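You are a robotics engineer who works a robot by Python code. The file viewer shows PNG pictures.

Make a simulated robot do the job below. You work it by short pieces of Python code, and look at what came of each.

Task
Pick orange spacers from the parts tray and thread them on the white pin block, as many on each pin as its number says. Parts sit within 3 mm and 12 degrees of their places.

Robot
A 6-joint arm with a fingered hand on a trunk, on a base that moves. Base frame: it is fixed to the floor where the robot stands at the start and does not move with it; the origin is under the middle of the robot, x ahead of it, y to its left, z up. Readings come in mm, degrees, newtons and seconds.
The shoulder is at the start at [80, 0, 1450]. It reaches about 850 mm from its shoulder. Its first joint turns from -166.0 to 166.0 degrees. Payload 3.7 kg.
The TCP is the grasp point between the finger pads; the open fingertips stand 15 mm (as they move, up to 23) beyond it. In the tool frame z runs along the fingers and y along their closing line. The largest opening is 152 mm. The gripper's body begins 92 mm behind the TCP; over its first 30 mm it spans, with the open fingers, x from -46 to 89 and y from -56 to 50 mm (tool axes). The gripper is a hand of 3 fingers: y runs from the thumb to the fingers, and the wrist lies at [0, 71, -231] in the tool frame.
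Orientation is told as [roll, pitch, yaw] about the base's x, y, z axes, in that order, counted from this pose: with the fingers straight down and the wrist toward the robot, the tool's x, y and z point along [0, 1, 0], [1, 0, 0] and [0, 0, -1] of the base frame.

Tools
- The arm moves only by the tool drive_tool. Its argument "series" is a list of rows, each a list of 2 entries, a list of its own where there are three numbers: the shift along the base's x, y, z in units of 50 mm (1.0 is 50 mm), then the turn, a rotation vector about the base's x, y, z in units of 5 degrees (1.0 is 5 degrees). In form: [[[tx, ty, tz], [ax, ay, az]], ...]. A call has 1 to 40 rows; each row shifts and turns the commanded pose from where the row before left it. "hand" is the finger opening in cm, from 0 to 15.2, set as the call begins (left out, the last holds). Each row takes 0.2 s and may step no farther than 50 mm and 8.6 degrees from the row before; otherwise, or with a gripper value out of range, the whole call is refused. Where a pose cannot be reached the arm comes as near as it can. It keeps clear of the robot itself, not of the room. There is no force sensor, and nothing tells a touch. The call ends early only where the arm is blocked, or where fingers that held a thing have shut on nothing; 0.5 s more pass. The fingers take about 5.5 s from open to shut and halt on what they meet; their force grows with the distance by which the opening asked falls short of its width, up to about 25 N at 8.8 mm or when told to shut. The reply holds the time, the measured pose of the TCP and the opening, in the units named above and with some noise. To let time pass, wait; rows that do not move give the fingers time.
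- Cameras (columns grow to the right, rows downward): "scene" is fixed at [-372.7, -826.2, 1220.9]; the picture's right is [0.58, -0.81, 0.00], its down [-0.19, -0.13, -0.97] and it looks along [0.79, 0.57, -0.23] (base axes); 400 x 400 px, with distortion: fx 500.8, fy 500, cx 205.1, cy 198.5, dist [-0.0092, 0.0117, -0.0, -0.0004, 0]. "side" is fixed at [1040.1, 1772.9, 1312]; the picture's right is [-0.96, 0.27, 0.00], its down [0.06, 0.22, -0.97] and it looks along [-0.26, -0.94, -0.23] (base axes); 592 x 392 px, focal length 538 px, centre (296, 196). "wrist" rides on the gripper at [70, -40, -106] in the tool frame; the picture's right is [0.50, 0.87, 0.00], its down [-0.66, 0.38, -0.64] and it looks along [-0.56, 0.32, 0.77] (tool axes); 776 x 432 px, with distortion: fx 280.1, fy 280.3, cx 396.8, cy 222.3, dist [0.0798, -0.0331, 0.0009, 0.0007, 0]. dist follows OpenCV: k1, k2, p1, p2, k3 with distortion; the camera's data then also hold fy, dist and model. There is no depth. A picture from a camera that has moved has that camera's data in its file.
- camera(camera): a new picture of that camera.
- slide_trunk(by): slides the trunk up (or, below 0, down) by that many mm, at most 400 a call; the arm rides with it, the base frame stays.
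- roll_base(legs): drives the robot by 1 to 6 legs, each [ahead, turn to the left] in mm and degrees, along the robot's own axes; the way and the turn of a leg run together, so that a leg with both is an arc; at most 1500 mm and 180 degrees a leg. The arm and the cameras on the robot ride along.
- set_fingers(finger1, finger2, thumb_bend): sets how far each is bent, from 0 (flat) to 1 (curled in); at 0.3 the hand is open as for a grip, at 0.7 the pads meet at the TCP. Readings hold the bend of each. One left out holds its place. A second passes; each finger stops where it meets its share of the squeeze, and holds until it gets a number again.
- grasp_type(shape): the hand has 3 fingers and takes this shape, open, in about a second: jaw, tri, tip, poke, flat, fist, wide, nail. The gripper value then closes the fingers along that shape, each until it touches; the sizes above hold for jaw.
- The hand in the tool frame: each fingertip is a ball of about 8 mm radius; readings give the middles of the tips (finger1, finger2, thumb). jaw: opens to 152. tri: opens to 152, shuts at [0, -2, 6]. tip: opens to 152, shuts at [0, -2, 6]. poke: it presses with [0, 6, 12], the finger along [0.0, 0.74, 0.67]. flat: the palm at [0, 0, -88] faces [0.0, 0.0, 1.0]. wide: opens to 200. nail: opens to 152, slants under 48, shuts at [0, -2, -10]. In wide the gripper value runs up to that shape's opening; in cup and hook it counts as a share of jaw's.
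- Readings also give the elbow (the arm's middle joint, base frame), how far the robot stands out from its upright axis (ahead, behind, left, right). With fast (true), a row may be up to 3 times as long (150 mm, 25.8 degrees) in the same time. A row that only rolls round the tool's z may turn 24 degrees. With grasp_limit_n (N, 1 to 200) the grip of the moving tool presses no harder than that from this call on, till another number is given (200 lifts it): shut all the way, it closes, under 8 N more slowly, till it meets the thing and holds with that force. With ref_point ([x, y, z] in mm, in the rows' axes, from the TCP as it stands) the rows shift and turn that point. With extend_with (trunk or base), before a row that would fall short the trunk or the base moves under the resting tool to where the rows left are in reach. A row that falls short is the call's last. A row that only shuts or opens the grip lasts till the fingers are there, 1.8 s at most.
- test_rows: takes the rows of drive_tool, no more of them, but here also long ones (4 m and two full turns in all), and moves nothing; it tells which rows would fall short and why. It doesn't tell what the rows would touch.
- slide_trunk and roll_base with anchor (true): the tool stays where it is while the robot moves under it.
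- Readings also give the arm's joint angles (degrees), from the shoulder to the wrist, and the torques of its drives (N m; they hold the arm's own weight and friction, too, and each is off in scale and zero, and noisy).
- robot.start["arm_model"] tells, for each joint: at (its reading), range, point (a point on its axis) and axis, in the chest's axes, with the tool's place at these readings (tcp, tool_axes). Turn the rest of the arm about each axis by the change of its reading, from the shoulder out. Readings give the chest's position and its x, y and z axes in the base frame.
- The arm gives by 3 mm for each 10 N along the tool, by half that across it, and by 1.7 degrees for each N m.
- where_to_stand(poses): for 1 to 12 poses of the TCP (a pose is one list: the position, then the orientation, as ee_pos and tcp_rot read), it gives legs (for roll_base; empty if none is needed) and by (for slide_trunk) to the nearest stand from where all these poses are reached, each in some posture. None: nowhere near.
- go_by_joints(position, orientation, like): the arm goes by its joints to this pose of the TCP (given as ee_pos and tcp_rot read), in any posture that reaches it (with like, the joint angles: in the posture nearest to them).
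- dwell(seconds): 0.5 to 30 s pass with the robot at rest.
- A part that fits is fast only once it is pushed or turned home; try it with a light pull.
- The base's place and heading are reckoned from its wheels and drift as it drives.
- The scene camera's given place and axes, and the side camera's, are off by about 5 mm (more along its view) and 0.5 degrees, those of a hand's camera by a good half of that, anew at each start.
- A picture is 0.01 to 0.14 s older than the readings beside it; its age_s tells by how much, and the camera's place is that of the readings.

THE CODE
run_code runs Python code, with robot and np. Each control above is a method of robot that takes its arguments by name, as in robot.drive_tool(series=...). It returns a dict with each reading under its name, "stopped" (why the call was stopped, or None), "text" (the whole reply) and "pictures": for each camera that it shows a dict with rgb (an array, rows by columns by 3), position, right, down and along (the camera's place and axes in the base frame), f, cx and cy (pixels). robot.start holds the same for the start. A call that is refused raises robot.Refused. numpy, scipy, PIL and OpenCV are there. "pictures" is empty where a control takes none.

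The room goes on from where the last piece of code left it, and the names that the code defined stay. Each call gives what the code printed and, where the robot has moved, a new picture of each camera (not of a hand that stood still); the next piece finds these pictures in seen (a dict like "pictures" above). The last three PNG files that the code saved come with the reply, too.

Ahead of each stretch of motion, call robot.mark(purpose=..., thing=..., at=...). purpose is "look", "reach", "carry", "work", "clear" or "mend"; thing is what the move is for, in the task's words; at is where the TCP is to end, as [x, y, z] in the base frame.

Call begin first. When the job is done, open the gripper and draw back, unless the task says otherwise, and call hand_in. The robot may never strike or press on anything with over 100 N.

Request:
begin()

```text
The code runs in /workdir/runs/start0.
clock: 0.0
ee_pos: [-9.1, -500.9, 1123.5]
tcp_rot: [0.0, -0.1, 0.0]
grip_width: 152.1
shape: jaw
bend: [0.3, 0.3, 0.3]
fingertips: [[72.4, 41.5, 6.5], [-73.1, 42.7, 5.6], [-0.9, -84.2, 5.5]]
joint angles: [92.1, 44.8, 0.0, 80.2, -45.0, -114.9, -115.6]
joint torques: [-0.28, 14.3, 0.04, 3.7, -0.42, 0.22, 0.03]
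elbow: [72.1, -266.7, 1228.9]
trunk travel left (down, up): [-810.0, 30.0]
robot x, y, heading: [1.0, -2.5, -0.2]
stands out: [268.0, 268.0, 304.0, 585.0]
chest position: [-0.3, -0.3, 1449.2]
chest axes: [[1.0, 0.0, 0.0], [0.0, 1.0, 0.0002], [0.0, -0.0002, 1.0]]
at 0 s; pictures: scene, wrist, side
```

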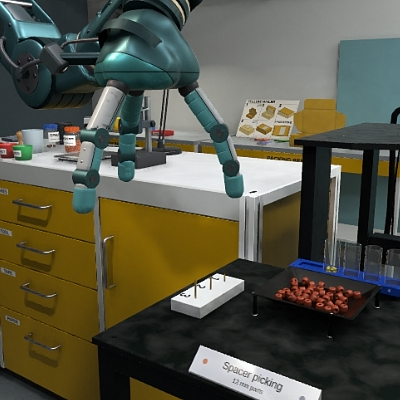

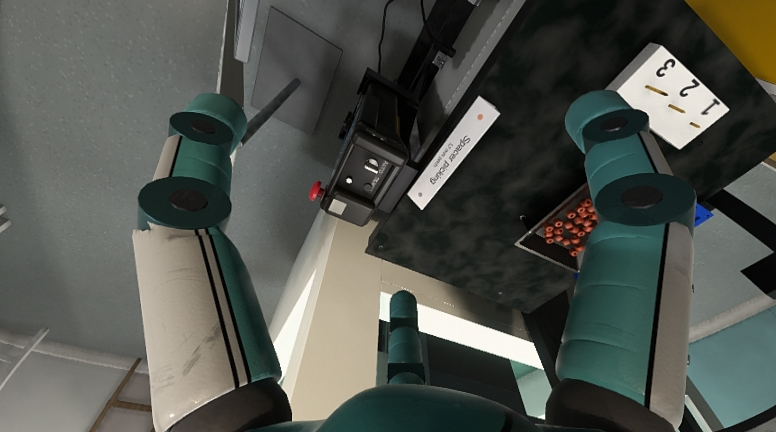

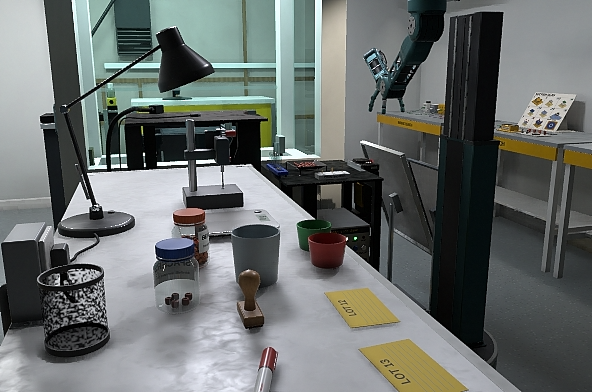

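```python
import cv2, json
from PIL import Image
s=robot.start
for k,v in s.items():
    if k not in('pictures',): print(k, v)
for c,p in s['pictures'].items():
    print(c,{k:v for k,v in p.items() if k!='rgb'})
def save(img,name,box=None,sc=4):
    if box: img=img[box[1]:box[3],box[0]:box[2]]
    im=cv2.resize(img,None,fx=sc,fy=sc,interpolation=cv2.INTER_CUBIC)
    Image.fromarray(im).save(name)
save(s['pictures']['scene']['rgb'],'a.png',(150,230,400,400),5)
save(s['pictures']['wrist']['rgb'],'b.png',(490,20,776,290),4)
save(s['pictures']['side']['rgb'],'c.png',(250,130,400,220),7)
```

```text
stopped None
text clock: 0.0
ee_pos: [-9.1, -500.9, 1123.5]
tcp_rot: [0.0, -0.1, 0.0]
grip_width: 152.1
shape: jaw
bend: [0.3, 0.3, 0.3]
fingertips: [[72.4, 41.5, 6.5], [-73.1, 42.7, 5.6], [-0.9, -84.2, 5.5]]
joint angles: [92.1, 44.8, 0.0, 80.2, -45.0, -114.9, -115.6]
joint torques: [-0.28, 14.3, 0.04, 3.7, -0.42, 0.22, 0.03]
elbow: [72.1, -266.7, 1228.9]
trunk travel left (down, up): [-810.0, 30.0]
robot x, y, heading: [1.0, -2.5, -0.2]
stands out: [268.0, 268.0, 304.0, 585.0]
chest position: [-0.3, -0.3, 1449.2]
chest axes: [[1.0, 0.0, 0.0], [0.0, 1.0, 0.0002], [0.0, -0.0002, 1.0]]
clock 0.0
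ee_pos [-9.1, -500.9, 1123.5]
tcp_rot [0.0, -0.1, 0.0]
grip_width 152.1
shape jaw
bend [0.3, 0.3, 0.3]
fingertips [[72.4, 41.5, 6.5], [-73.1, 42.7, 5.6], [-0.9, -84.2, 5.5]]
joint angles [92.1, 44.8, 0.0, 80.2, -45.0, -114.9, -115.6]
joint torques [-0.28, 14.3, 0.04, 3.7, -0.42, 0.22, 0.03]
elbow [72.1, -266.7, 1228.9]
trunk travel left (down, up) [-810.0, 30.0]
robot x, y, heading [1.0, -2.5, -0.2]
stands out [268.0, 268.0, 304.0, 585.0]
chest position [-0.3, -0.3, 1449.2]
chest axes [[1.0, 0.0, 0.0], [0.0, 1.0, 0.0002], [0.0, -0.0002, 1.0]]
arm_model {'at': [92.14, 44.81, 0.0, 80.24, -45.03, -114.86, -115.6], 'range': [[-164.0, 164.0], [-66.0, 124.0], [0.0, 0.0], [2.0, 147.0], [-164.0, 164.0], [-115.0, 55.0], [-172.0, 172.0]], 'point': [[80.1, 0.3, 98.3], [80.1, 0.3, 0.1], [77.4, -71.9, -72.6], [70.1, -265.0, -217.3], [66.8, -353.6, -197.9], [61.4, -499.2, -95.7], [16.4, -499.2, -149.4]], 'axis': [[0.0, -0.0002, -1.0], [-0.9993, 0.0373, 0.0], [0.0, 0.0, 0.0], [-0.9993, 0.0373, 0.0], [-0.0306, -0.8181, 0.5743], [-0.6911, 0.4324, 0.5791], [-0.6424, -0.0002, -0.7664]], 'slides': [False, False, False, False, False, False, False], 'tcp': [-9.2, -499.3, -326.4], 'tool_axes': [[0.0001, 1.0, -0.0004], [1.0, -0.0001, 0.0005], [0.0005, -0.0004, -1.0]]}
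scene {'position': array([-372.7, -826.2, 1220.9]), 'right': array([ 0.5808, -0.8141,  0.    ]), 'down': array([-0.1868, -0.1332, -0.9733]), 'along': array([ 0.7924,  0.5653, -0.2294]), 'f': 500.8, 'cx': 205.1, 'cy': 198.5, 'fy': 500.0, 'dist': array([-0.0092,  0.0117, -0.    , -0.0004,  0.    ]), 'model': 'radial', 'age_s': 0.104}
wrist {'position': array([ -50.6, -429.3, 1228.6]), 'right': array([8.662e-01, 4.998e-01, 7.000e-04]), 'down': array([ 0.3819, -0.6628,  0.6441]), 'along': array([ 0.3224, -0.5576, -0.7649]), 'f': 280.1, 'cx': 396.8, 'cy': 222.3, 'fy': 280.3, 'dist': array([ 0.0798, -0.0331,  0.0009,  0.0007,  0.    ]), 'model': 'radial', 'age_s': 0.105}
side {'position': array([1040.1, 1772.9, 1312. ]), 'right': array([-0.9641,  0.2656,  0.    ]), 'down': array([ 0.061 ,  0.2214, -0.9733]), 'along': array([-0.2585, -0.9383, -0.2297]), 'f': 538.5, 'cx': 296.0, 'cy': 196.0, 'age_s': 0.109}
at 0 s; pictures: a.png, b.png, c.png
```

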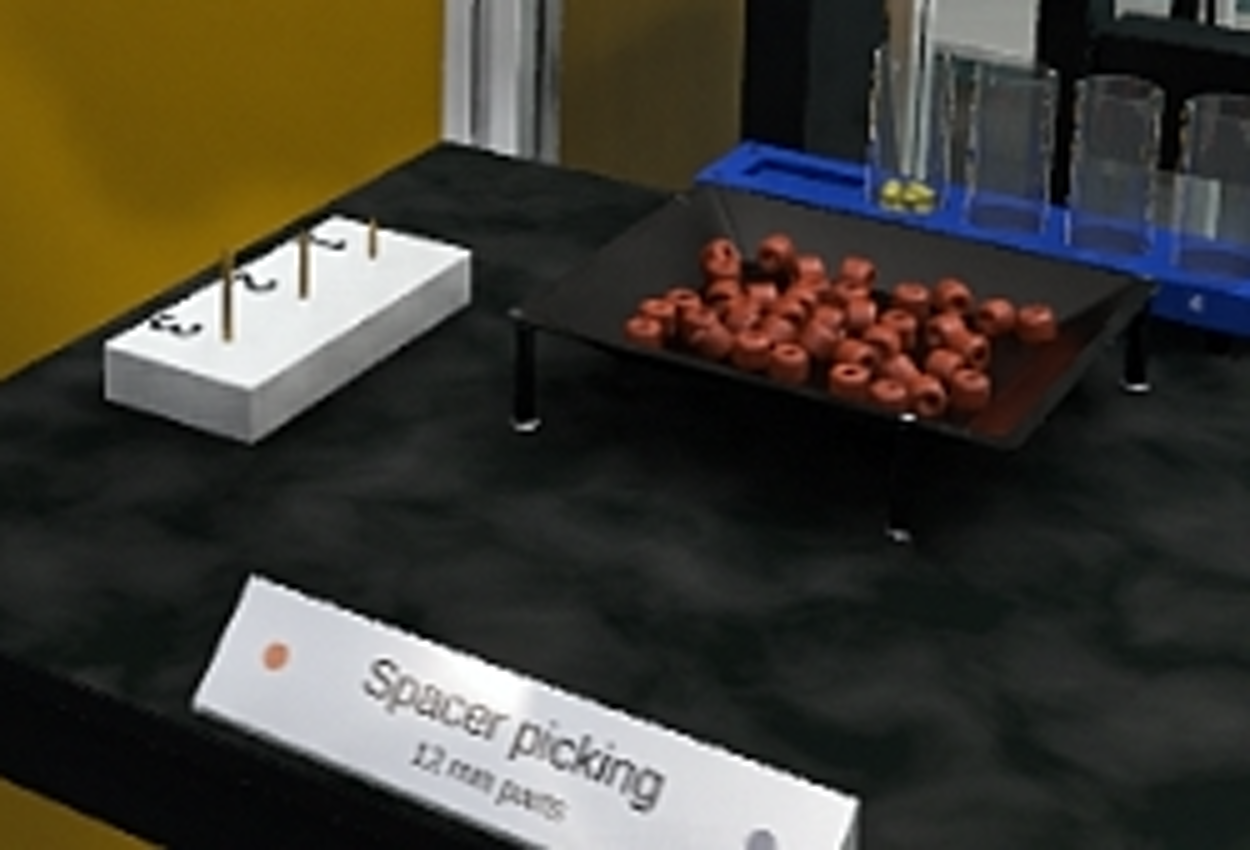

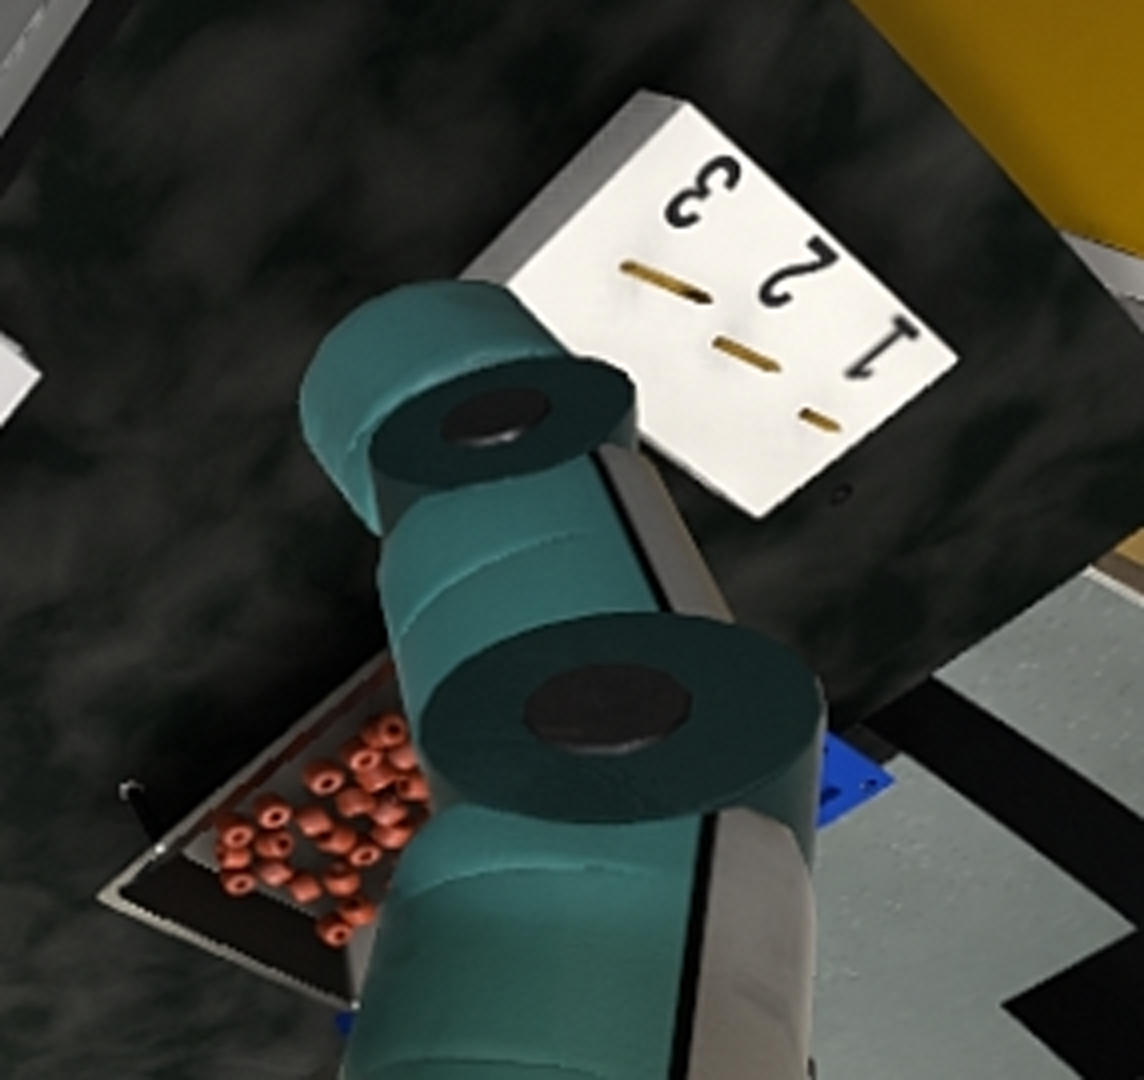

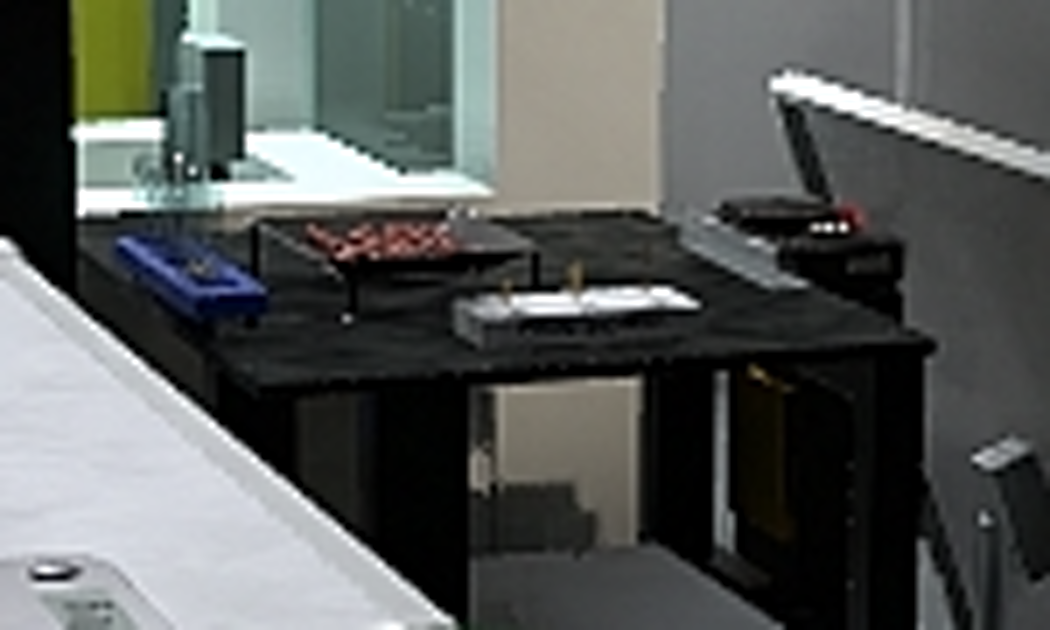

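```python
def KD(p):
    K=np.array([[p['f'],0,p['cx']],[0,p.get('fy',p['f']),p['cy']],[0,0,1.]])
    return K,np.array(p.get('dist',np.zeros(5)),float)
def Rc(p): return np.array([p['right'],p['down'],p['along']],float).T
def ray(p,uv):
    K,D=KD(p)
    xy=cv2.undistortPointsIter(np.array([[uv]],float),K,D,None,None,(3,100,1e-9))[0,0]
    d=Rc(p)@np.array([xy[0],xy[1],1]); return np.array(p['position'],float),d/np.linalg.norm(d)
def proj(p,X):
    K,D=KD(p); X=np.atleast_2d(np.array(X,float))
    Y=(X-np.array(p['position']))@np.linalg.inv(Rc(p)).T
    uv,_=cv2.projectPoints(Y,np.zeros(3),np.zeros(3),K,D); return uv.reshape(-1,2).squeeze()
def tri(obs):
    A=np.zeros((3,3));b=np.zeros(3);rs=[ray(p,uv) for p,uv in obs]
    for o,d in rs:
        M=np.eye(3)-np.outer(d,d);A+=M;b+=M@o
    X=np.linalg.solve(A,b)
    return X,[round(float(np.linalg.norm(np.cross(X-o,d))),2) for o,d in rs]
def onz(p,uv,z):
    o,d=ray(p,uv); return o+d*(z-o[2])/d[2]
np.set_printoptions(precision=2,suppress=True)
S0=s['pictures']['scene'];W0=s['pictures']['wrist'];D0=s['pictures']['side']
fs=lambda x,y:(150+(x+.5)/5-.5,230+(y+.5)/5-.5)
fw=lambda x,y:(490+(x+.5)/4-.5,20+(y+.5)/4-.5)
pts={'p3b':((228,340),(623,266)),'p3t':((226,250),(712,299)),'p2b':((304,297),(715,343)),'p2t':((304,230),(780,368)),'p1b':((373,257),(802,414)),'p1t':((373,217),(840,428)),
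'cA':((105,345),(686,102)),'cB':((335,216),(958,357)),'cC':((471,251),(759,517)),'trayc':((1015,447),(98,897)),'foot':((898,537),(128,790)),'legtop':((908,417),(160,850))}
for k,(a,b) in pts.items(): print(k,*tri([(S0,fs(*a)),(W0,fw(*b))]))
```

```text
p3b [ 240.57 -370.39  874.08] [1.61, 1.61]
p3t [ 242.47 -368.76  905.05] [2.06, 2.06]
p2b [ 285.19 -369.71  873.43] [1.67, 1.67]
p2t [ 285.45 -368.93  897.43] [1.17, 1.17]
p1b [ 330.1  -368.59  872.84] [1.89, 1.89]
p1t [ 329.31 -368.17  887.71] [1.06, 1.06]
cA [ 216.35 -338.28  872.74] [1.74, 1.74]
cB [ 352.98 -335.91  873.01] [1.16, 1.16]
cC [ 354.8  -394.14  872.78] [1.56, 1.56]
trayc [ 282.7  -617.8   890.77] [1.1, 1.1]
foot [ 283.71 -585.54  852.62] [2.18, 2.18]
legtop [ 283.49 -585.9   891.09] [1.61, 1.61]
at 0 s; pictures: none, as the robot has not moved
```

```python
def avgcam(c,n=6):
    ps=[robot.camera(camera=c) for _ in range(n)]
    P=[r['pictures'][c] for r in ps]
    p=dict(P[-1]); p['rgb']=np.mean([q['rgb'].astype(float) for q in P],0).round().astype(np.uint8)
    for k in('position','right','down','along'): p[k]=np.mean([q[k] for q in P],0)
    p['all']=ps
    return p
S1=avgcam('scene');D1=avgcam('side',3);W1=avgcam('wrist',4)
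print({k:v for k,v in W1['all'][0].items() if k!='pictures'})
for r in W1['all']: print(r['pictures']['wrist']['position'],r['pictures']['wrist']['along']*100)
save(S1['rgb'],'a.png',None,3)
save(D1['rgb'],'b.png',(90,0,520,280),3)
save(S1['rgb'],'c.png',(245,260,390,330),10)
for n,uv in dict(l=(513,315),far=(700,190),r=(1160,285),n=(1015,447)).items(): print(n,onz(S0,fs(*uv),891))
```

```text
{'stopped': None, 'text': 'taken', 'taken': ''}
[ -50.6 -429.3 1228.6] [ 32.24 -55.76 -76.49]
[ -50.6 -429.3 1228.6] [ 32.24 -55.76 -76.49]
[ -50.6 -429.3 1228.6] [ 32.24 -55.76 -76.49]
[ -50.6 -429.3 1228.6] [ 32.24 -55.76 -76.49]
l [ 276.36 -455.57  891.  ]
far [ 410.97 -455.11  891.  ]
r [ 420.48 -616.97  891.  ]
n [ 280.06 -617.99  891.  ]
at 0 s; pictures: a.png, b.png, c.png
```

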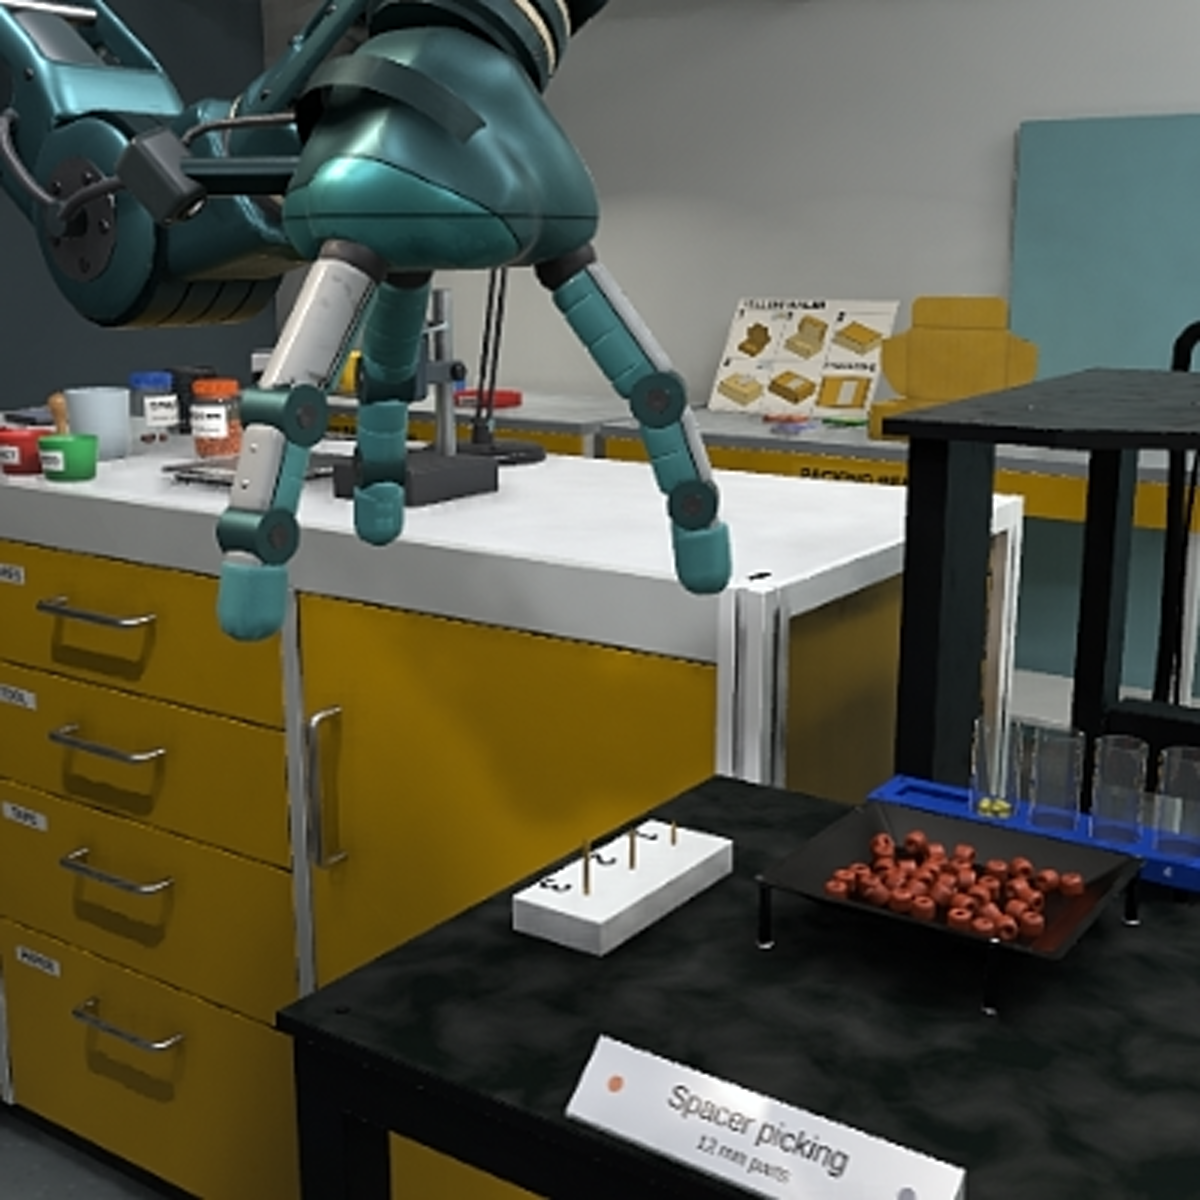

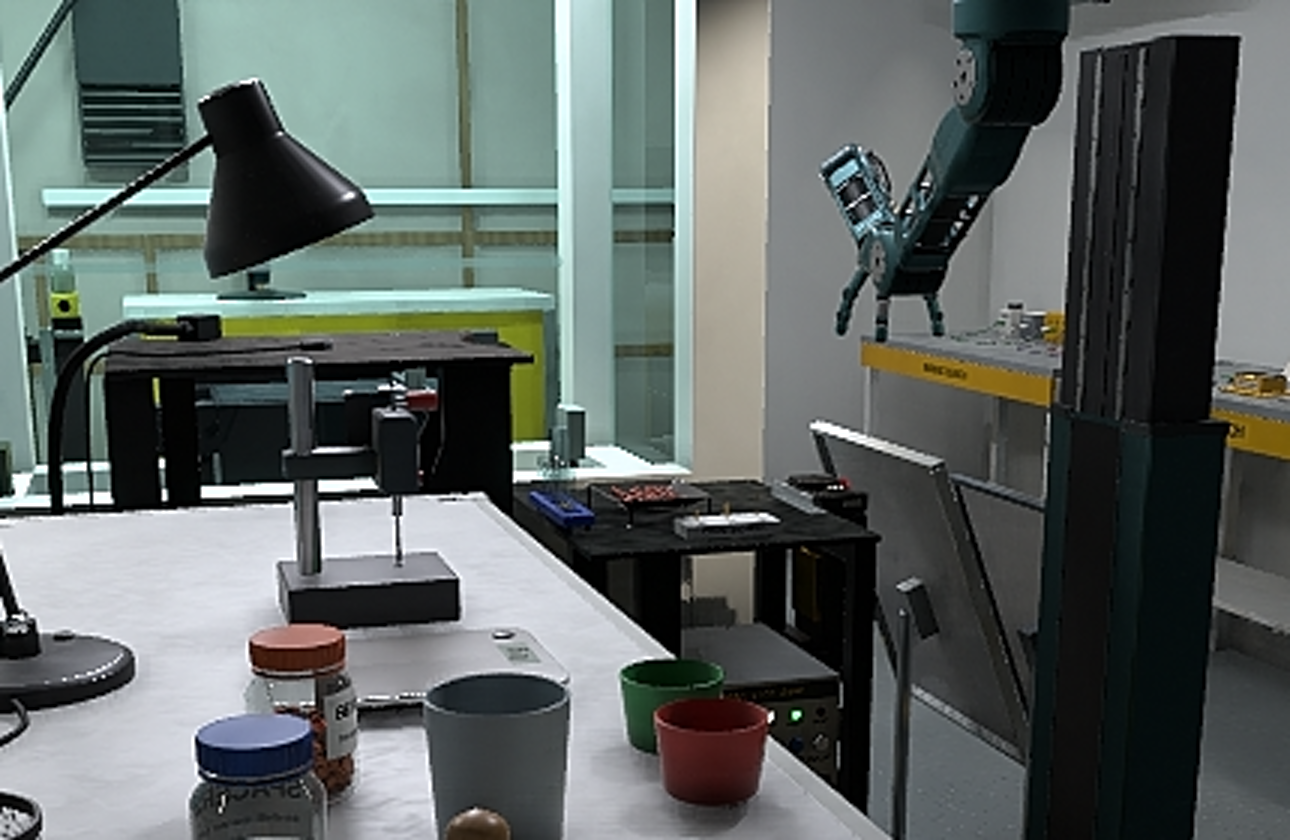

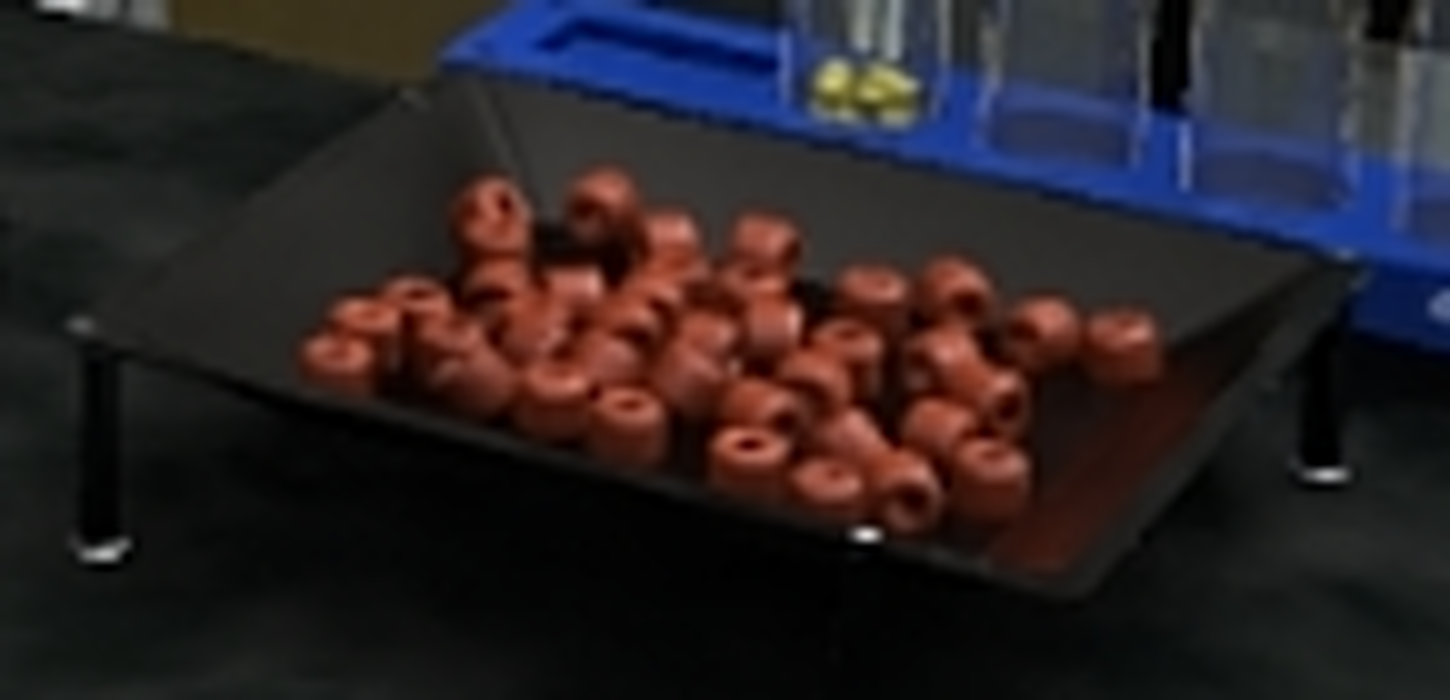

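```python
from scipy.spatial.transform import Rotation as Rot
from scipy.optimize import least_squares
print('hi table',tri([(S0,(885/3,420/3)),(D0,(90+532/3,356/3))]))
print('bench',tri([(S0,(740/3,590/3)),(D0,(90+482/3,494/3))]))
print('rack',onz(S0,(870/3,795/3),873),onz(S0,(995/3,812/3),873),onz(S0,(1120/3,840/3),873))
am=s['arm_model']
R0=np.array([[0,1,0],[1,0,0],[0,0,-1.]]).T
def Rtool(rpy): return Rot.from_euler('xyz',rpy,degrees=True).as_matrix()@R0
def rpy_of(R): return Rot.from_matrix(R@R0.T).as_euler('xyz',degrees=True)
def fk(q,chest=(0,0,1450)):
    R=np.eye(3);t=np.zeros(3)
    for i in range(7):
        a=np.array(am['axis'][i]);
        if not a.any(): continue
        a=a/np.linalg.norm(a);p=np.array(am['point'][i])
        Ri=Rot.from_rotvec(a*np.radians(q[i]-am['at'][i])).as_matrix()
        t=t+R@(p-Ri@p);R=R@Ri
    return R@np.array(am['tcp'])+t+np.array(chest),R@np.array(am['tool_axes']).T
lo=np.array([r[0] for r in am['range']])[[0,1,3,4,5,6]];hi=np.array([r[1] for r in am['range']])[[0,1,3,4,5,6]]
def ik(P,R,q0,chest=(0,0,1450)):
    def f(x):
        p,r=fk(np.insert(x,2,0),chest)
        return np.r_[p-P,300*Rot.from_matrix(r@R.T).as_rotvec()]
    x0=np.clip(np.delete(q0,2),lo+.01,hi-.01)
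    o=least_squares(f,x0,bounds=(lo,hi)); return np.insert(o.x,2,0),np.linalg.norm(o.fun)
for cz in (1450,1350):
  for P in ([345,-535,885],[285,-369,900]):
    print(cz,P)
    for sg in (1,-1):
      q=np.array(am['at'])
      for yaw in range(0,181,30):
        q,e=ik(np.array(P),Rtool([0,0,sg*yaw]),q,(0,0,cz)); print('  ',sg*yaw,q.round(0),round(e,1))
```

```text
hi table (array([ 565.71, -383.48, 1109.  ]), [6.07, 6.07])
bench (array([ 667.19, -214.36,  950.51]), [8.76, 8.76])
rack [ 466.78 -429.3   873.  ] [ 485.14 -506.42  873.  ] [ 485.1  -584.56  873.  ]
1450 [345, -535, 885]
   0 [ 58.  55.   0.  14. -33. -83. -49.] 86.7
   30 [ 57.  54.   0.  14. -42. -68. -70.] 63.4
   60 [ 58.  52.   0.  14. -46. -51. -93.] 39.2
   90 [  60.   52.    0.   14.  -36.  -32. -125.] 20.7
   120 [  62.   56.    0.    2.   -9.  -16. -172.] 27.7
   150 [  56.   52.    0.    2.  -28.   -7. -172.] 122.9
   180 [  70.   53.    0.   13. -134.   55.  -93.] 44.9
   0 [ 58.  55.   0.  14. -33. -83. -49.] 86.7
   -30 [ 60.  56.   0.  14. -19. -93. -27.] 103.7
   -60 [ 63.  56.   0.  13.  -2. -97.  -3.] 110.8
   -90 [ 66.  56.   0.  13.  15. -95.  21.] 106.5
   -120 [ 69.  55.   0.  13.  30. -86.  44.] 91.7
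   -150 [ 70.  54.   0.  13.  41. -72.  65.] 69.5
   -180 [ 70.  53.   0.  13.  46. -55.  87.] 44.9
1450 [285, -369, 900]
   0 [  53.   30.    0.   59.  -34. -112.  -60.] 0.0
   30 [ 51.  23.   0.  71. -40. -98. -86.] 0.0
   60 [  52.   16.    0.   82.  -37.  -82. -112.] 0.0
   90 [  56.   11.    0.   89.  -23.  -67. -143.] 0.0
   120 [  57.    9.    0.   91.   -7.  -60. -172.] 27.7
   150 [  43.    4.    0.   89.  -16.  -50. -172.] 144.8
   180 [  33.   -4.    0.   79.  -34.  -25. -172.] 246.4
   0 [  53.   30.    0.   59.  -34. -112.  -60.] 0.0
   -30 [  57.   39.    0.   39.  -19. -115.  -29.] 10.2
   -60 [  61.   44.    0.   30.   -1. -115.   -1.] 10.8
   -90 [  65.   40.    0.   38.   18. -115.   27.] 10.4
   -120 [  68.   30.    0.   58.   33. -112.   58.] 0.0
   -150 [ 70.  23.   0.  70.  40. -99.  84.] 0.0
   -180 [ 70.  16.   0.  81.  37. -83. 110.] 0.0
1350 [345, -535, 885]
   0 [ 58.  63.   0.  14. -33. -93. -55.] 52.6
   30 [ 57.  62.   0.  14. -41. -78. -77.] 27.3
   60 [  58.   61.    0.   14.  -41.  -61. -102.] 0.8
   90 [  60.   66.    0.    2.  -32.  -38. -130.] 17.0
   120 [  61.   65.    0.    2.   -9.  -30. -172.] 37.6
   150 [  54.   61.    0.    2.  -24.  -21. -172.] 144.6
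   180 [  69.   66.    0.    2. -137.   55.  -89.] 24.9
   0 [ 58.  63.   0.  14. -33. -93. -55.] 52.6
   -30 [  60.   64.    0.   14.  -20. -104.  -30.] 71.0
   -60 [  63.   64.    0.   13.   -2. -109.   -3.] 78.7
   -90 [  66.   64.    0.   13.   16. -106.   24.] 74.0
   -120 [ 69.  63.   0.  13.  30. -96.  49.] 58.0
   -150 [ 70.  63.   0.  13.  39. -82.  72.] 33.9
   -180 [ 70.  62.   0.  13.  42. -65.  95.] 7.1
1350 [285, -369, 900]
   0 [  55.   35.    0.   62.  -37. -115.  -69.] 59.5
   30 [  51.   25.    0.   90.  -44. -114. -100.] 0.0
   60 [  52.   19.    0.   99.  -37.  -99. -124.] 0.0
   90 [  56.   14.    0.  106.  -21.  -86. -151.] 0.0
   120 [  56.   12.    0.  108.   -6.  -80. -172.] 36.7
   150 [  44.    7.    0.  110.  -11.  -73. -172.] 162.2
   180 [  25.  -13.    0.  114.  -28.  -49. -172.] 273.9
   0 [  55.   35.    0.   62.  -37. -115.  -69.] 59.5
   -30 [  57.   65.    0.    2.  -18. -110.  -26.] 56.6
   -60 [  61.   65.    0.    2.   -1. -113.   -1.] 50.3
   -90 [  65.   65.    0.    2.   17. -110.   25.] 55.8
   -120 [  69.   64.    0.    2.   31. -102.   48.] 72.1
   -150 [ 71.  64.   0.   2.  40. -89.  70.] 96.6
   -180 [ 71.  63.   0.   2.  42. -72.  93.] 124.6
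at 0 s; pictures: none, as the robot has not moved
```

```python
print('table corners',onz(S0,(280/3,1013/3),853),onz(S0,(718/3,775/3),853))
print('from side',onz(D0,(250+245/7,130+385/7),853),onz(D0,(250+935/7,130+343/7),853))
print('wrist edge',onz(W0,fw(850,0),853),onz(W0,fw(1144,330),853))
print('bench floor',onz(W0,fw(1075,235),0),onz(W0,fw(1144,255),0))
for z in (940,960,980,1000): print(z,'bench edge',onz(S0,(740/3,590/3),z),onz(S0,(0,488/3),z),onz(D0,(90+482/3,494/3),z),onz(D0,(90+868/3,838/3),z))
poses=[[x,y,885,0,0,yaw] for x,y in((310,-490),(385,-590)) for yaw in(-20,40,100)]+[[241,-369,930,0,0,40],[329,-369,900,0,0,40]]
try: print(robot.where_to_stand(poses=poses))
except Exception as e: print(e)
def yawrange(P,ch):
    ok=[]
    for sg in(1,-1):
        q=np.array([80,40,0,60,-40,-90,-100.])
        for yaw in range(0,181,15):
            q2,e=ik(np.array(P),Rtool([0,0,sg*yaw]),q,ch)
            if e>.5: q2,e=ik(np.array(P),Rtool([0,0,sg*yaw]),np.array([80,40,0,60,q[4],-90,q[6]]),ch)
            q=q2
            if e<.5: ok.append(sg*yaw)
    return ''.join('#' if y in ok else '.' for y in range(-180,181,15))
for bx in(200,280):
  for cz in(1480,1450,1400,1350):
    print(bx,cz,[yawrange(P,(bx,0,cz)) for P in([345,-490,885],[345,-585,885],[345,-535,950],[285,-369,890],[285,-369,930])])
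save(D1['rgb'],'b.png',(330,150,592,392),4)
```

```text
table corners [  76.16 -304.33  853.  ] [ 488.56 -301.11  853.  ]
from side [ 514.96 -301.49  853.  ] [  77.67 -308.09  853.  ]
wrist edge [ 247.4  -297.89  853.  ] [ 420.76 -294.17  853.  ]
bench floor [1320.44   15.8     0.  ] [1405.24   47.89    0.  ]
940 bench edge [ 673.75 -206.5   940.  ] [626.68 772.98 940.  ] [ 651.29 -319.68  940.  ] [650.56 928.84 940.  ]
960 bench edge [ 599.24 -250.63  960.  ] [555.52 659.12 960.  ] [ 672.2  -207.18  960.  ] [671.5  974.22 960.  ]
980 bench edge [ 524.74 -294.75  980.  ] [484.37 545.26 980.  ] [693.1  -94.67 980.  ] [ 692.44 1019.6   980.  ]
1000 bench edge [ 450.23 -338.87 1000.  ] [ 413.21  431.39 1000.  ] [ 714.     17.83 1000.  ] [ 713.39 1064.98 1000.  ]
{'stopped': None, 'text': 'legs: None\nby: None', 'legs': None, 'by': None, 'pictures': {}}
200 1480 ['..............#####......', '.........................', '..............#####......', '###.......########.......', '##.........#######.......']
200 1450 ['#............######......', '.........................', '#............######......', '##.........#######.......', '#...........######.......']
200 1400 ['###........########......', '................###......', '##..........#######......', '#...........######.......', '.............#####.......']
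200 1350 ['###..#..#..########......', '...............####......', '###........#######.......', '.............#####.......', '..............####.......']
280 1480 ['.............#####.......', '.........................', '.............#####.......', '###......########........', '#.........#######........']
280 1450 ['#...........######.......', '.........................', '#...........######.......', '##........#######........', '#..........######........']
280 1400 ['###.......########.......', '...............###.......', '##.........#######.......', '...........######........', '............#####........']
280 1350 ['##...#.#...#######.......', '..............####.......', '###.......########.......', '............#####........', '.............####........']
at 0 s; pictures: scene, wrist, side, b.png
```

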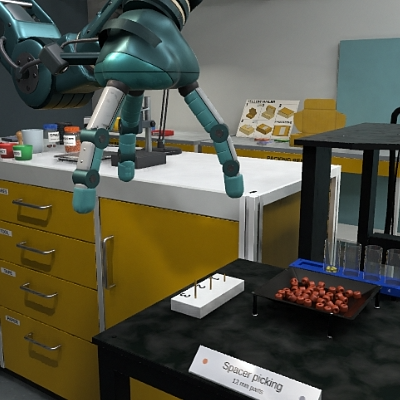

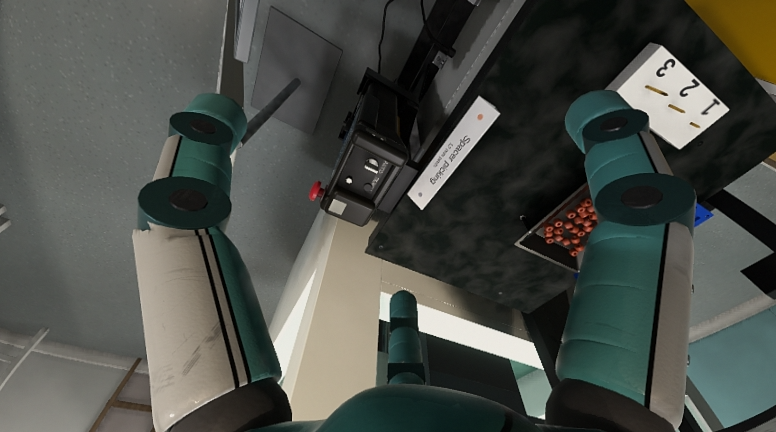

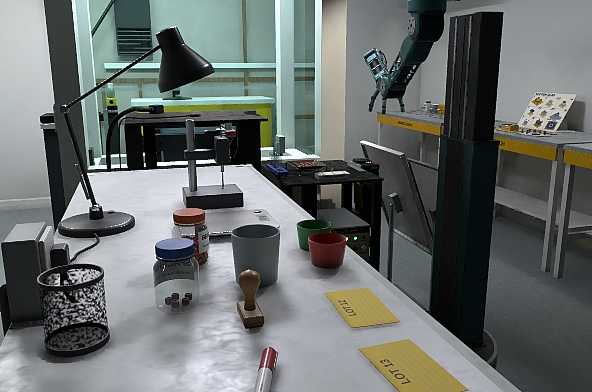

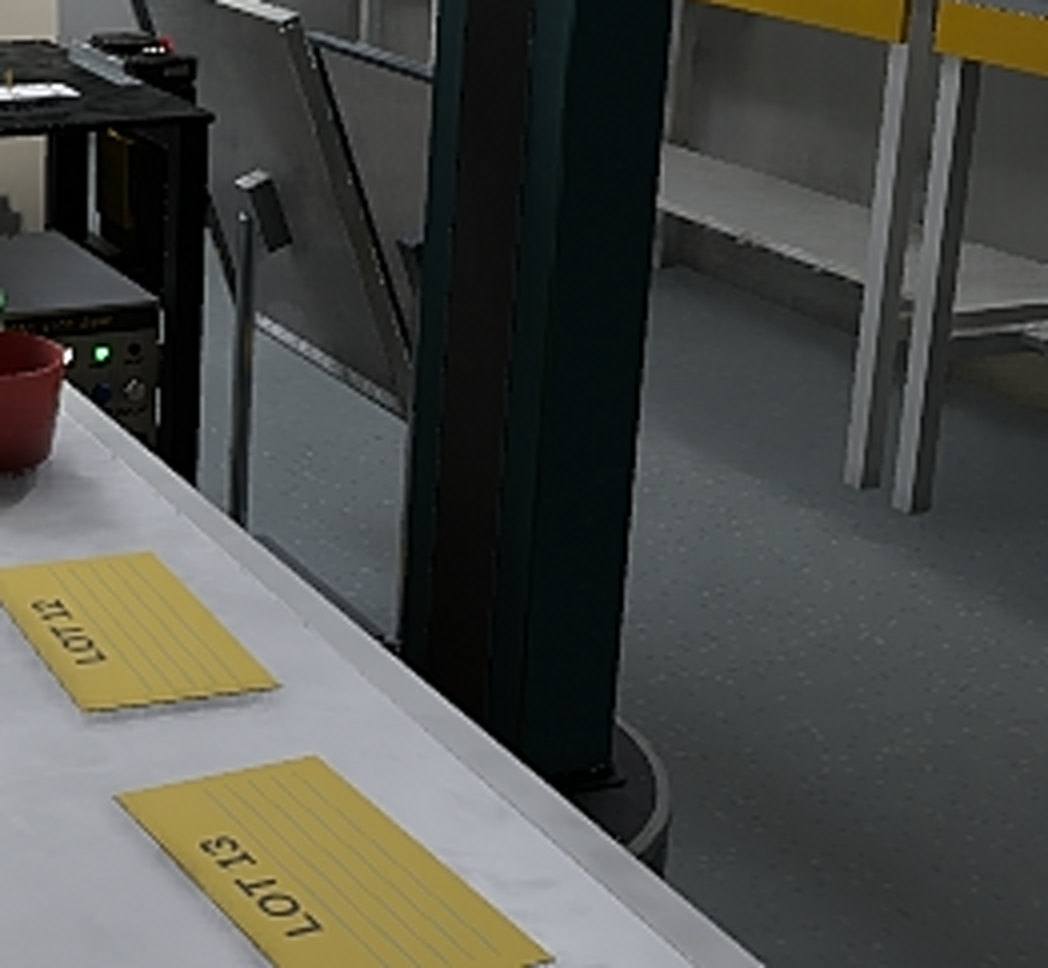

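```python
def yawrange(P,sh,head=0):
    # sh: shoulder xy z in base; treat as chest shifted
    ch=(sh[0]-80,sh[1],sh[2]); ok=[]
    for sg in(1,-1):
        q=np.array([85,30,0,60,-30,-80,-130.])
        for yaw in range(0,130,10):
            q,e=ik(np.array(P),Rtool([0,0,50+sg*yaw]),q,ch)
            if e<.5: ok.append(50+sg*yaw)
            else: break
    return (min(ok),max(ok)) if ok else None
for sh in((280,0),(360,0),(280,-80),(200,-80),(120,-80)):
  for cz in(1480,1450,1420,1380):
    print(sh,cz,[yawrange(P,(*sh,cz)) for P in([345,-490,885],[315,-585,885],[385,-585,885],[345,-535,940],[241,-369,935],[329,-369,920])])
save(S1['rgb'],'b.png',(60,140,260,225),7)
```

```text
(280, 0) 1480 [(20, 90), None, None, (30, 90), (-20, 70), (-10, 90)]
(280, 0) 1450 [(10, 90), None, None, (20, 90), (-10, 70), (0, 90)]
(280, 0) 1420 [(-10, 90), None, None, (0, 90), (0, 70), (10, 90)]
(280, 0) 1380 [(-30, 90), (40, 80), None, (-10, 80), (10, 70), (20, 90)]
(360, 0) 1480 [(10, 80), None, None, (20, 80), (-40, 60), (-30, 70)]
(360, 0) 1450 [(-10, 80), None, None, (0, 80), (-30, 60), (-20, 70)]
(360, 0) 1420 [(-20, 80), None, None, (-10, 80), (-20, 60), (-10, 70)]
(360, 0) 1380 [(-50, 80), (40, 80), (40, 80), (-20, 80), (-10, 60), (0, 70)]
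(280, -80) 1480 [(-70, 90), (30, 80), (50, 90), (-50, 90), (-10, 70), (0, 90)]
(280, -80) 1450 [(-40, 90), (10, 80), (30, 90), (-20, 90), (-10, 70), (10, 90)]
(280, -80) 1420 [(-10, 90), (0, 80), (10, 90), (-10, 90), (0, 70), (20, 90)]
(280, -80) 1380 [(0, 90), (-20, 80), (-10, 90), (10, 90), (10, 70), (30, 90)]
(200, -80) 1480 [(-20, 100), (50, 90), None, (-10, 100), (0, 90), (10, 100)]
(200, -80) 1450 [(-70, 100), (30, 90), (50, 50), (-40, 100), (10, 90), (20, 100)]
(200, -80) 1420 [(-10, 100), (20, 90), (40, 100), (-10, 100), (20, 90), (30, 100)]
(200, -80) 1380 [(10, 100), (0, 90), (20, 100), (10, 100), (30, 90), (40, 100)]
(120, -80) 1480 [(20, 110), None, None, (20, 110), (10, 100), (20, 120)]
(120, -80) 1450 [(0, 110), None, None, (10, 110), (20, 100), (30, 110)]
(120, -80) 1420 [(-20, 110), (40, 100), None, (-10, 100), (30, 100), (40, 110)]
(120, -80) 1380 [(0, 110), (30, 100), None, (0, 100), (40, 100), (50, 110)]
at 0 s; pictures: b.png
```

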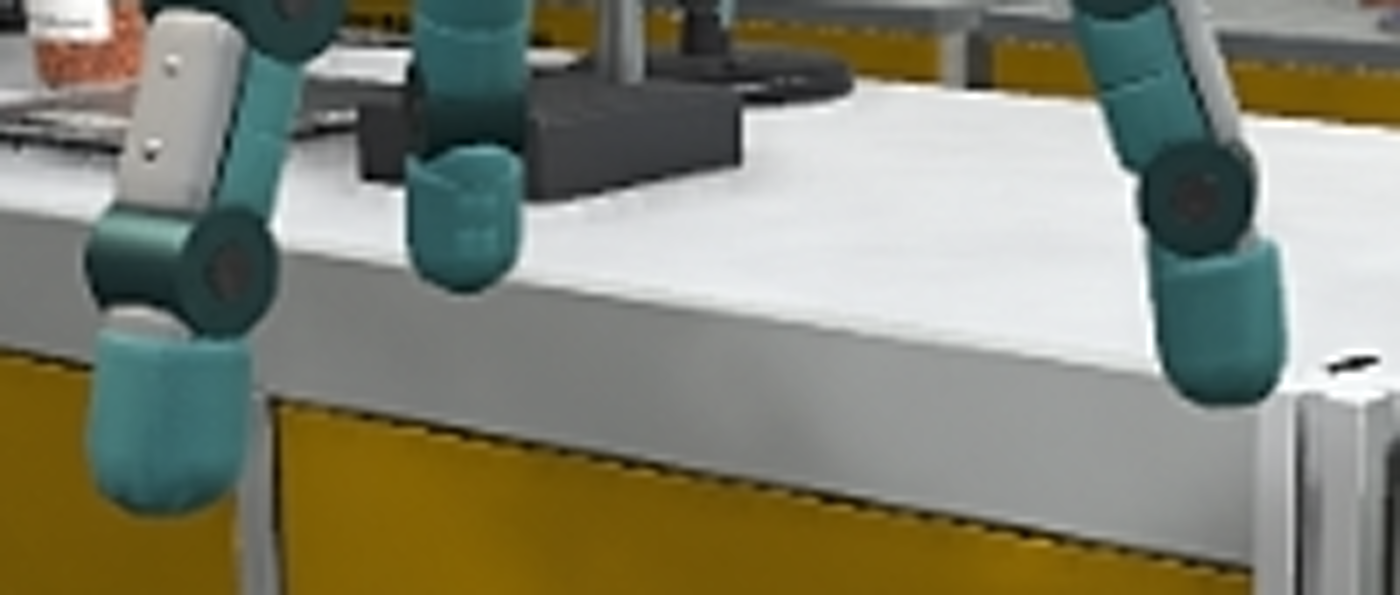

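```python
def show(r,keys=('stopped','clock','ee_pos','tcp_rot','grip_width','fingertips','joint angles','joint torques','chest position','robot x, y, heading')):
    for k in keys:
        if k in r: print(k,r[k])
robot.mark(purpose='reach',thing='orange spacers in the parts tray',at=[320,-520,1000])
r=robot.roll_base(legs=[[260,0]]); print(r['text'])
```

```text
clock: 3.6
ee_pos: [45.5, -499.2, 1122.0]
tcp_rot: [0.0, -0.1, 0.0]
grip_width: 152.1
shape: jaw
bend: [0.3, 0.3, 0.3]
fingertips: [[72.4, 41.5, 6.5], [-73.1, 42.7, 5.6], [-0.9, -84.2, 5.5]]
joint angles: [92.1, 44.8, 0.0, 80.2, -45.0, -114.9, -115.6]
joint torques: [-0.18, 14.21, 0.09, 3.69, -0.48, 0.24, 0.05]
elbow: [122.5, -264.2, 1231.4]
trunk travel left (down, up): [-810.0, 30.0]
robot x, y, heading: [52.4, 1.5, 0.0]
stands out: [268.0, 268.0, 304.0, 585.0]
chest position: [52.5, -0.9, 1449.3]
chest axes: [[1.0, 0.0006, 0.0], [-0.0006, 1.0, 0.0002], [0.0, -0.0002, 1.0]]
stopped in leg 1: the robot was blocked (the scanner: something stands in the base's way); the commanded pose is now the measured one
at 4 s; pictures: scene, wrist, side
```

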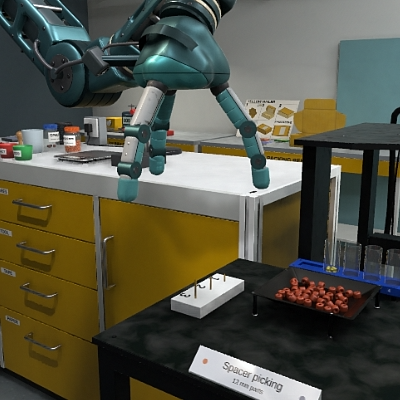

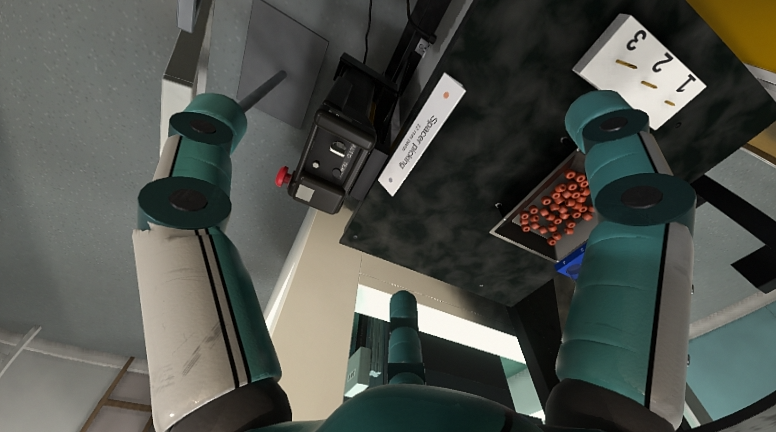

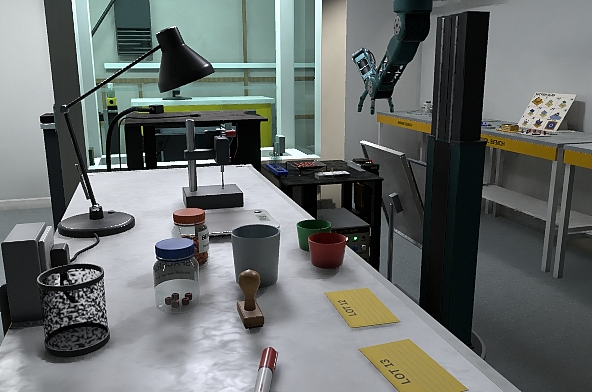

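```python
W2=seen['wrist']
cmdP=np.array(r['ee_pos'],float); cmdR=Rtool(r['tcp_rot'])
def rows_to(wps,step=25,astep=5,ease=True):
    """wps: list of (P, rpy or None). straight segments"""
    P=cmdP.copy();R=cmdR.copy();rows=[]
    for w in wps:
        P2=np.array(w[0],float);R2=R if w[1] is None else Rtool(w[1])
        st=w[2] if len(w)>2 else step
        rv=Rot.from_matrix(R2@R.T).as_rotvec(degrees=True)
        n=max(1,int(np.ceil(max(np.linalg.norm(P2-P)/st,np.linalg.norm(rv)/astep))))
        for i in range(n): rows.append([((P2-P)/n/50).tolist(),(rv/n/5).tolist()])
        P,R=P2,R2
    return rows,P,R
log=[]
def run_rows(rows,P,R,**kw):
    global cmdP,cmdR,last
    r=robot.drive_tool(series=rows,**kw); last=r; log.append(r)
    if r['stopped']:
        print('STOPPED',r['text']); cmdP=np.array(r['ee_pos'],float);cmdR=Rtool(r['tcp_rot'])
    else: cmdP,cmdR=P,R
    return r
def go(wps,step=25,astep=5,**kw):
    return run_rows(*rows_to(wps,step,astep),**kw)
rows,P,R=rows_to([([235,-490,1040],[0,0,75])])
t=robot.test_rows(series=rows); print(t['text'])
print(ik(P,R,np.array(r['joint angles']),(52,0,1450)))
```

```text
every row is in reach
fingertips at the last pose, as now bent (base frame): [[173.0, -431.0, 1035.0], [314.0, -468.0, 1035.0], [211.0, -571.0, 1036.0]]
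(array([  73.97,   28.9 ,    0.  ,   91.56,  -19.42,  -85.04, -153.51]), np.float64(1.9756898266859428e-13))
at 4 s; pictures: scene, wrist, side
```

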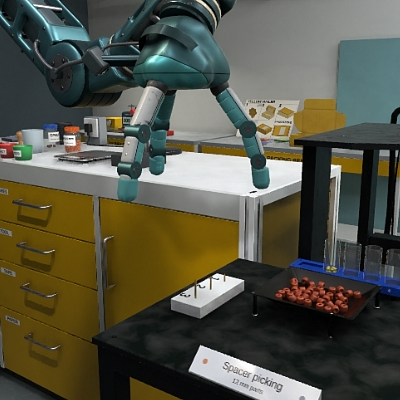

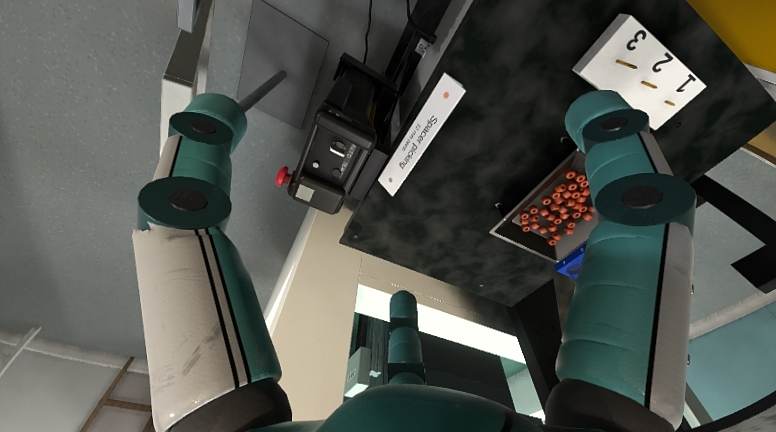

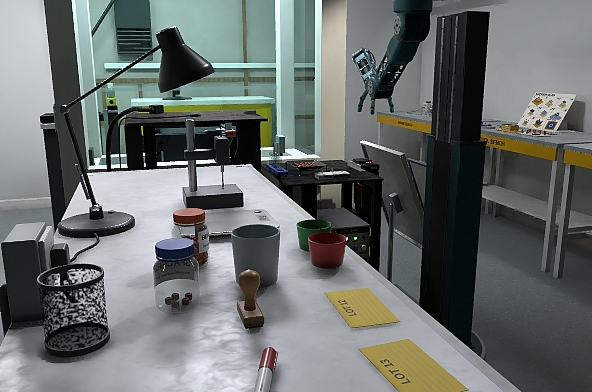

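```python
def yawrange(P,sh,y0=80):
    ch=(sh[0]-80,sh[1],sh[2]); ok=[]
    for sg in(1,-1):
        q=np.array([60,30,0,60,-30,-80,-130.])
        for yaw in range(0,160,10):
            q,e=ik(np.array(P),Rtool([0,0,y0+sg*yaw]),q,ch)
            if e<.5 and q[3]>13: ok.append(y0+sg*yaw)
            else: break
    return (min(ok),max(ok)) if ok else None
for sh in((91,-70),(270,-55)):
  for cz in(1450,1420,1390,1360,1330):
    print(sh,cz,[yawrange(P,(*sh,cz),80 if sh[0]<200 else 60) for P in([315,-490,885],[385,-490,885],[315,-585,885],[385,-585,885],[345,-535,885],[345,-535,940],[241,-369,935],[329,-369,920])])
save(W2['rgb'],'a.png',(480,130,620,280),7)
g=(255*(W0['rgb']/255.)**.5).astype(np.uint8)
save(g,'b.png',(330,0,560,130),5)
```

```text
(91, -70) 1450 [(10, 110), (50, 110), (80, 80), None, (60, 110), (30, 110), (30, 110), (30, 120)]
(91, -70) 1420 [(-10, 110), (30, 110), (60, 100), None, (40, 110), (20, 110), (30, 100), (30, 120)]
(91, -70) 1390 [(-30, 110), (20, 110), (50, 100), (80, 80), (30, 110), (10, 110), (40, 100), (40, 120)]
(91, -70) 1360 [(10, 110), (0, 110), (40, 100), (70, 110), (20, 110), (-10, 110), (50, 100), (50, 120)]
(91, -70) 1330 [(20, 110), (-10, 110), (30, 100), (60, 110), (0, 110), (20, 110), (60, 100), (60, 110)]
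(270, -55) 1450 [(-70, 90), (-30, 90), (30, 90), (50, 90), (0, 90), (-30, 90), (0, 70), (10, 90)]
(270, -55) 1420 [(-30, 80), (-90, 90), (20, 80), (30, 90), (-20, 90), (-20, 90), (0, 70), (10, 90)]
(270, -55) 1390 [(-10, 80), (-10, 90), (10, 80), (20, 90), (-40, 90), (0, 90), (10, 70), (20, 90)]
(270, -55) 1360 [(0, 80), (0, 90), (-10, 80), (10, 90), (-20, 90), (10, 90), (20, 70), (30, 90)]
(270, -55) 1330 [(10, 80), (10, 90), (-20, 80), (0, 90), (0, 90), (10, 90), (30, 70), (40, 90)]
at 4 s; pictures: a.png, b.png
```

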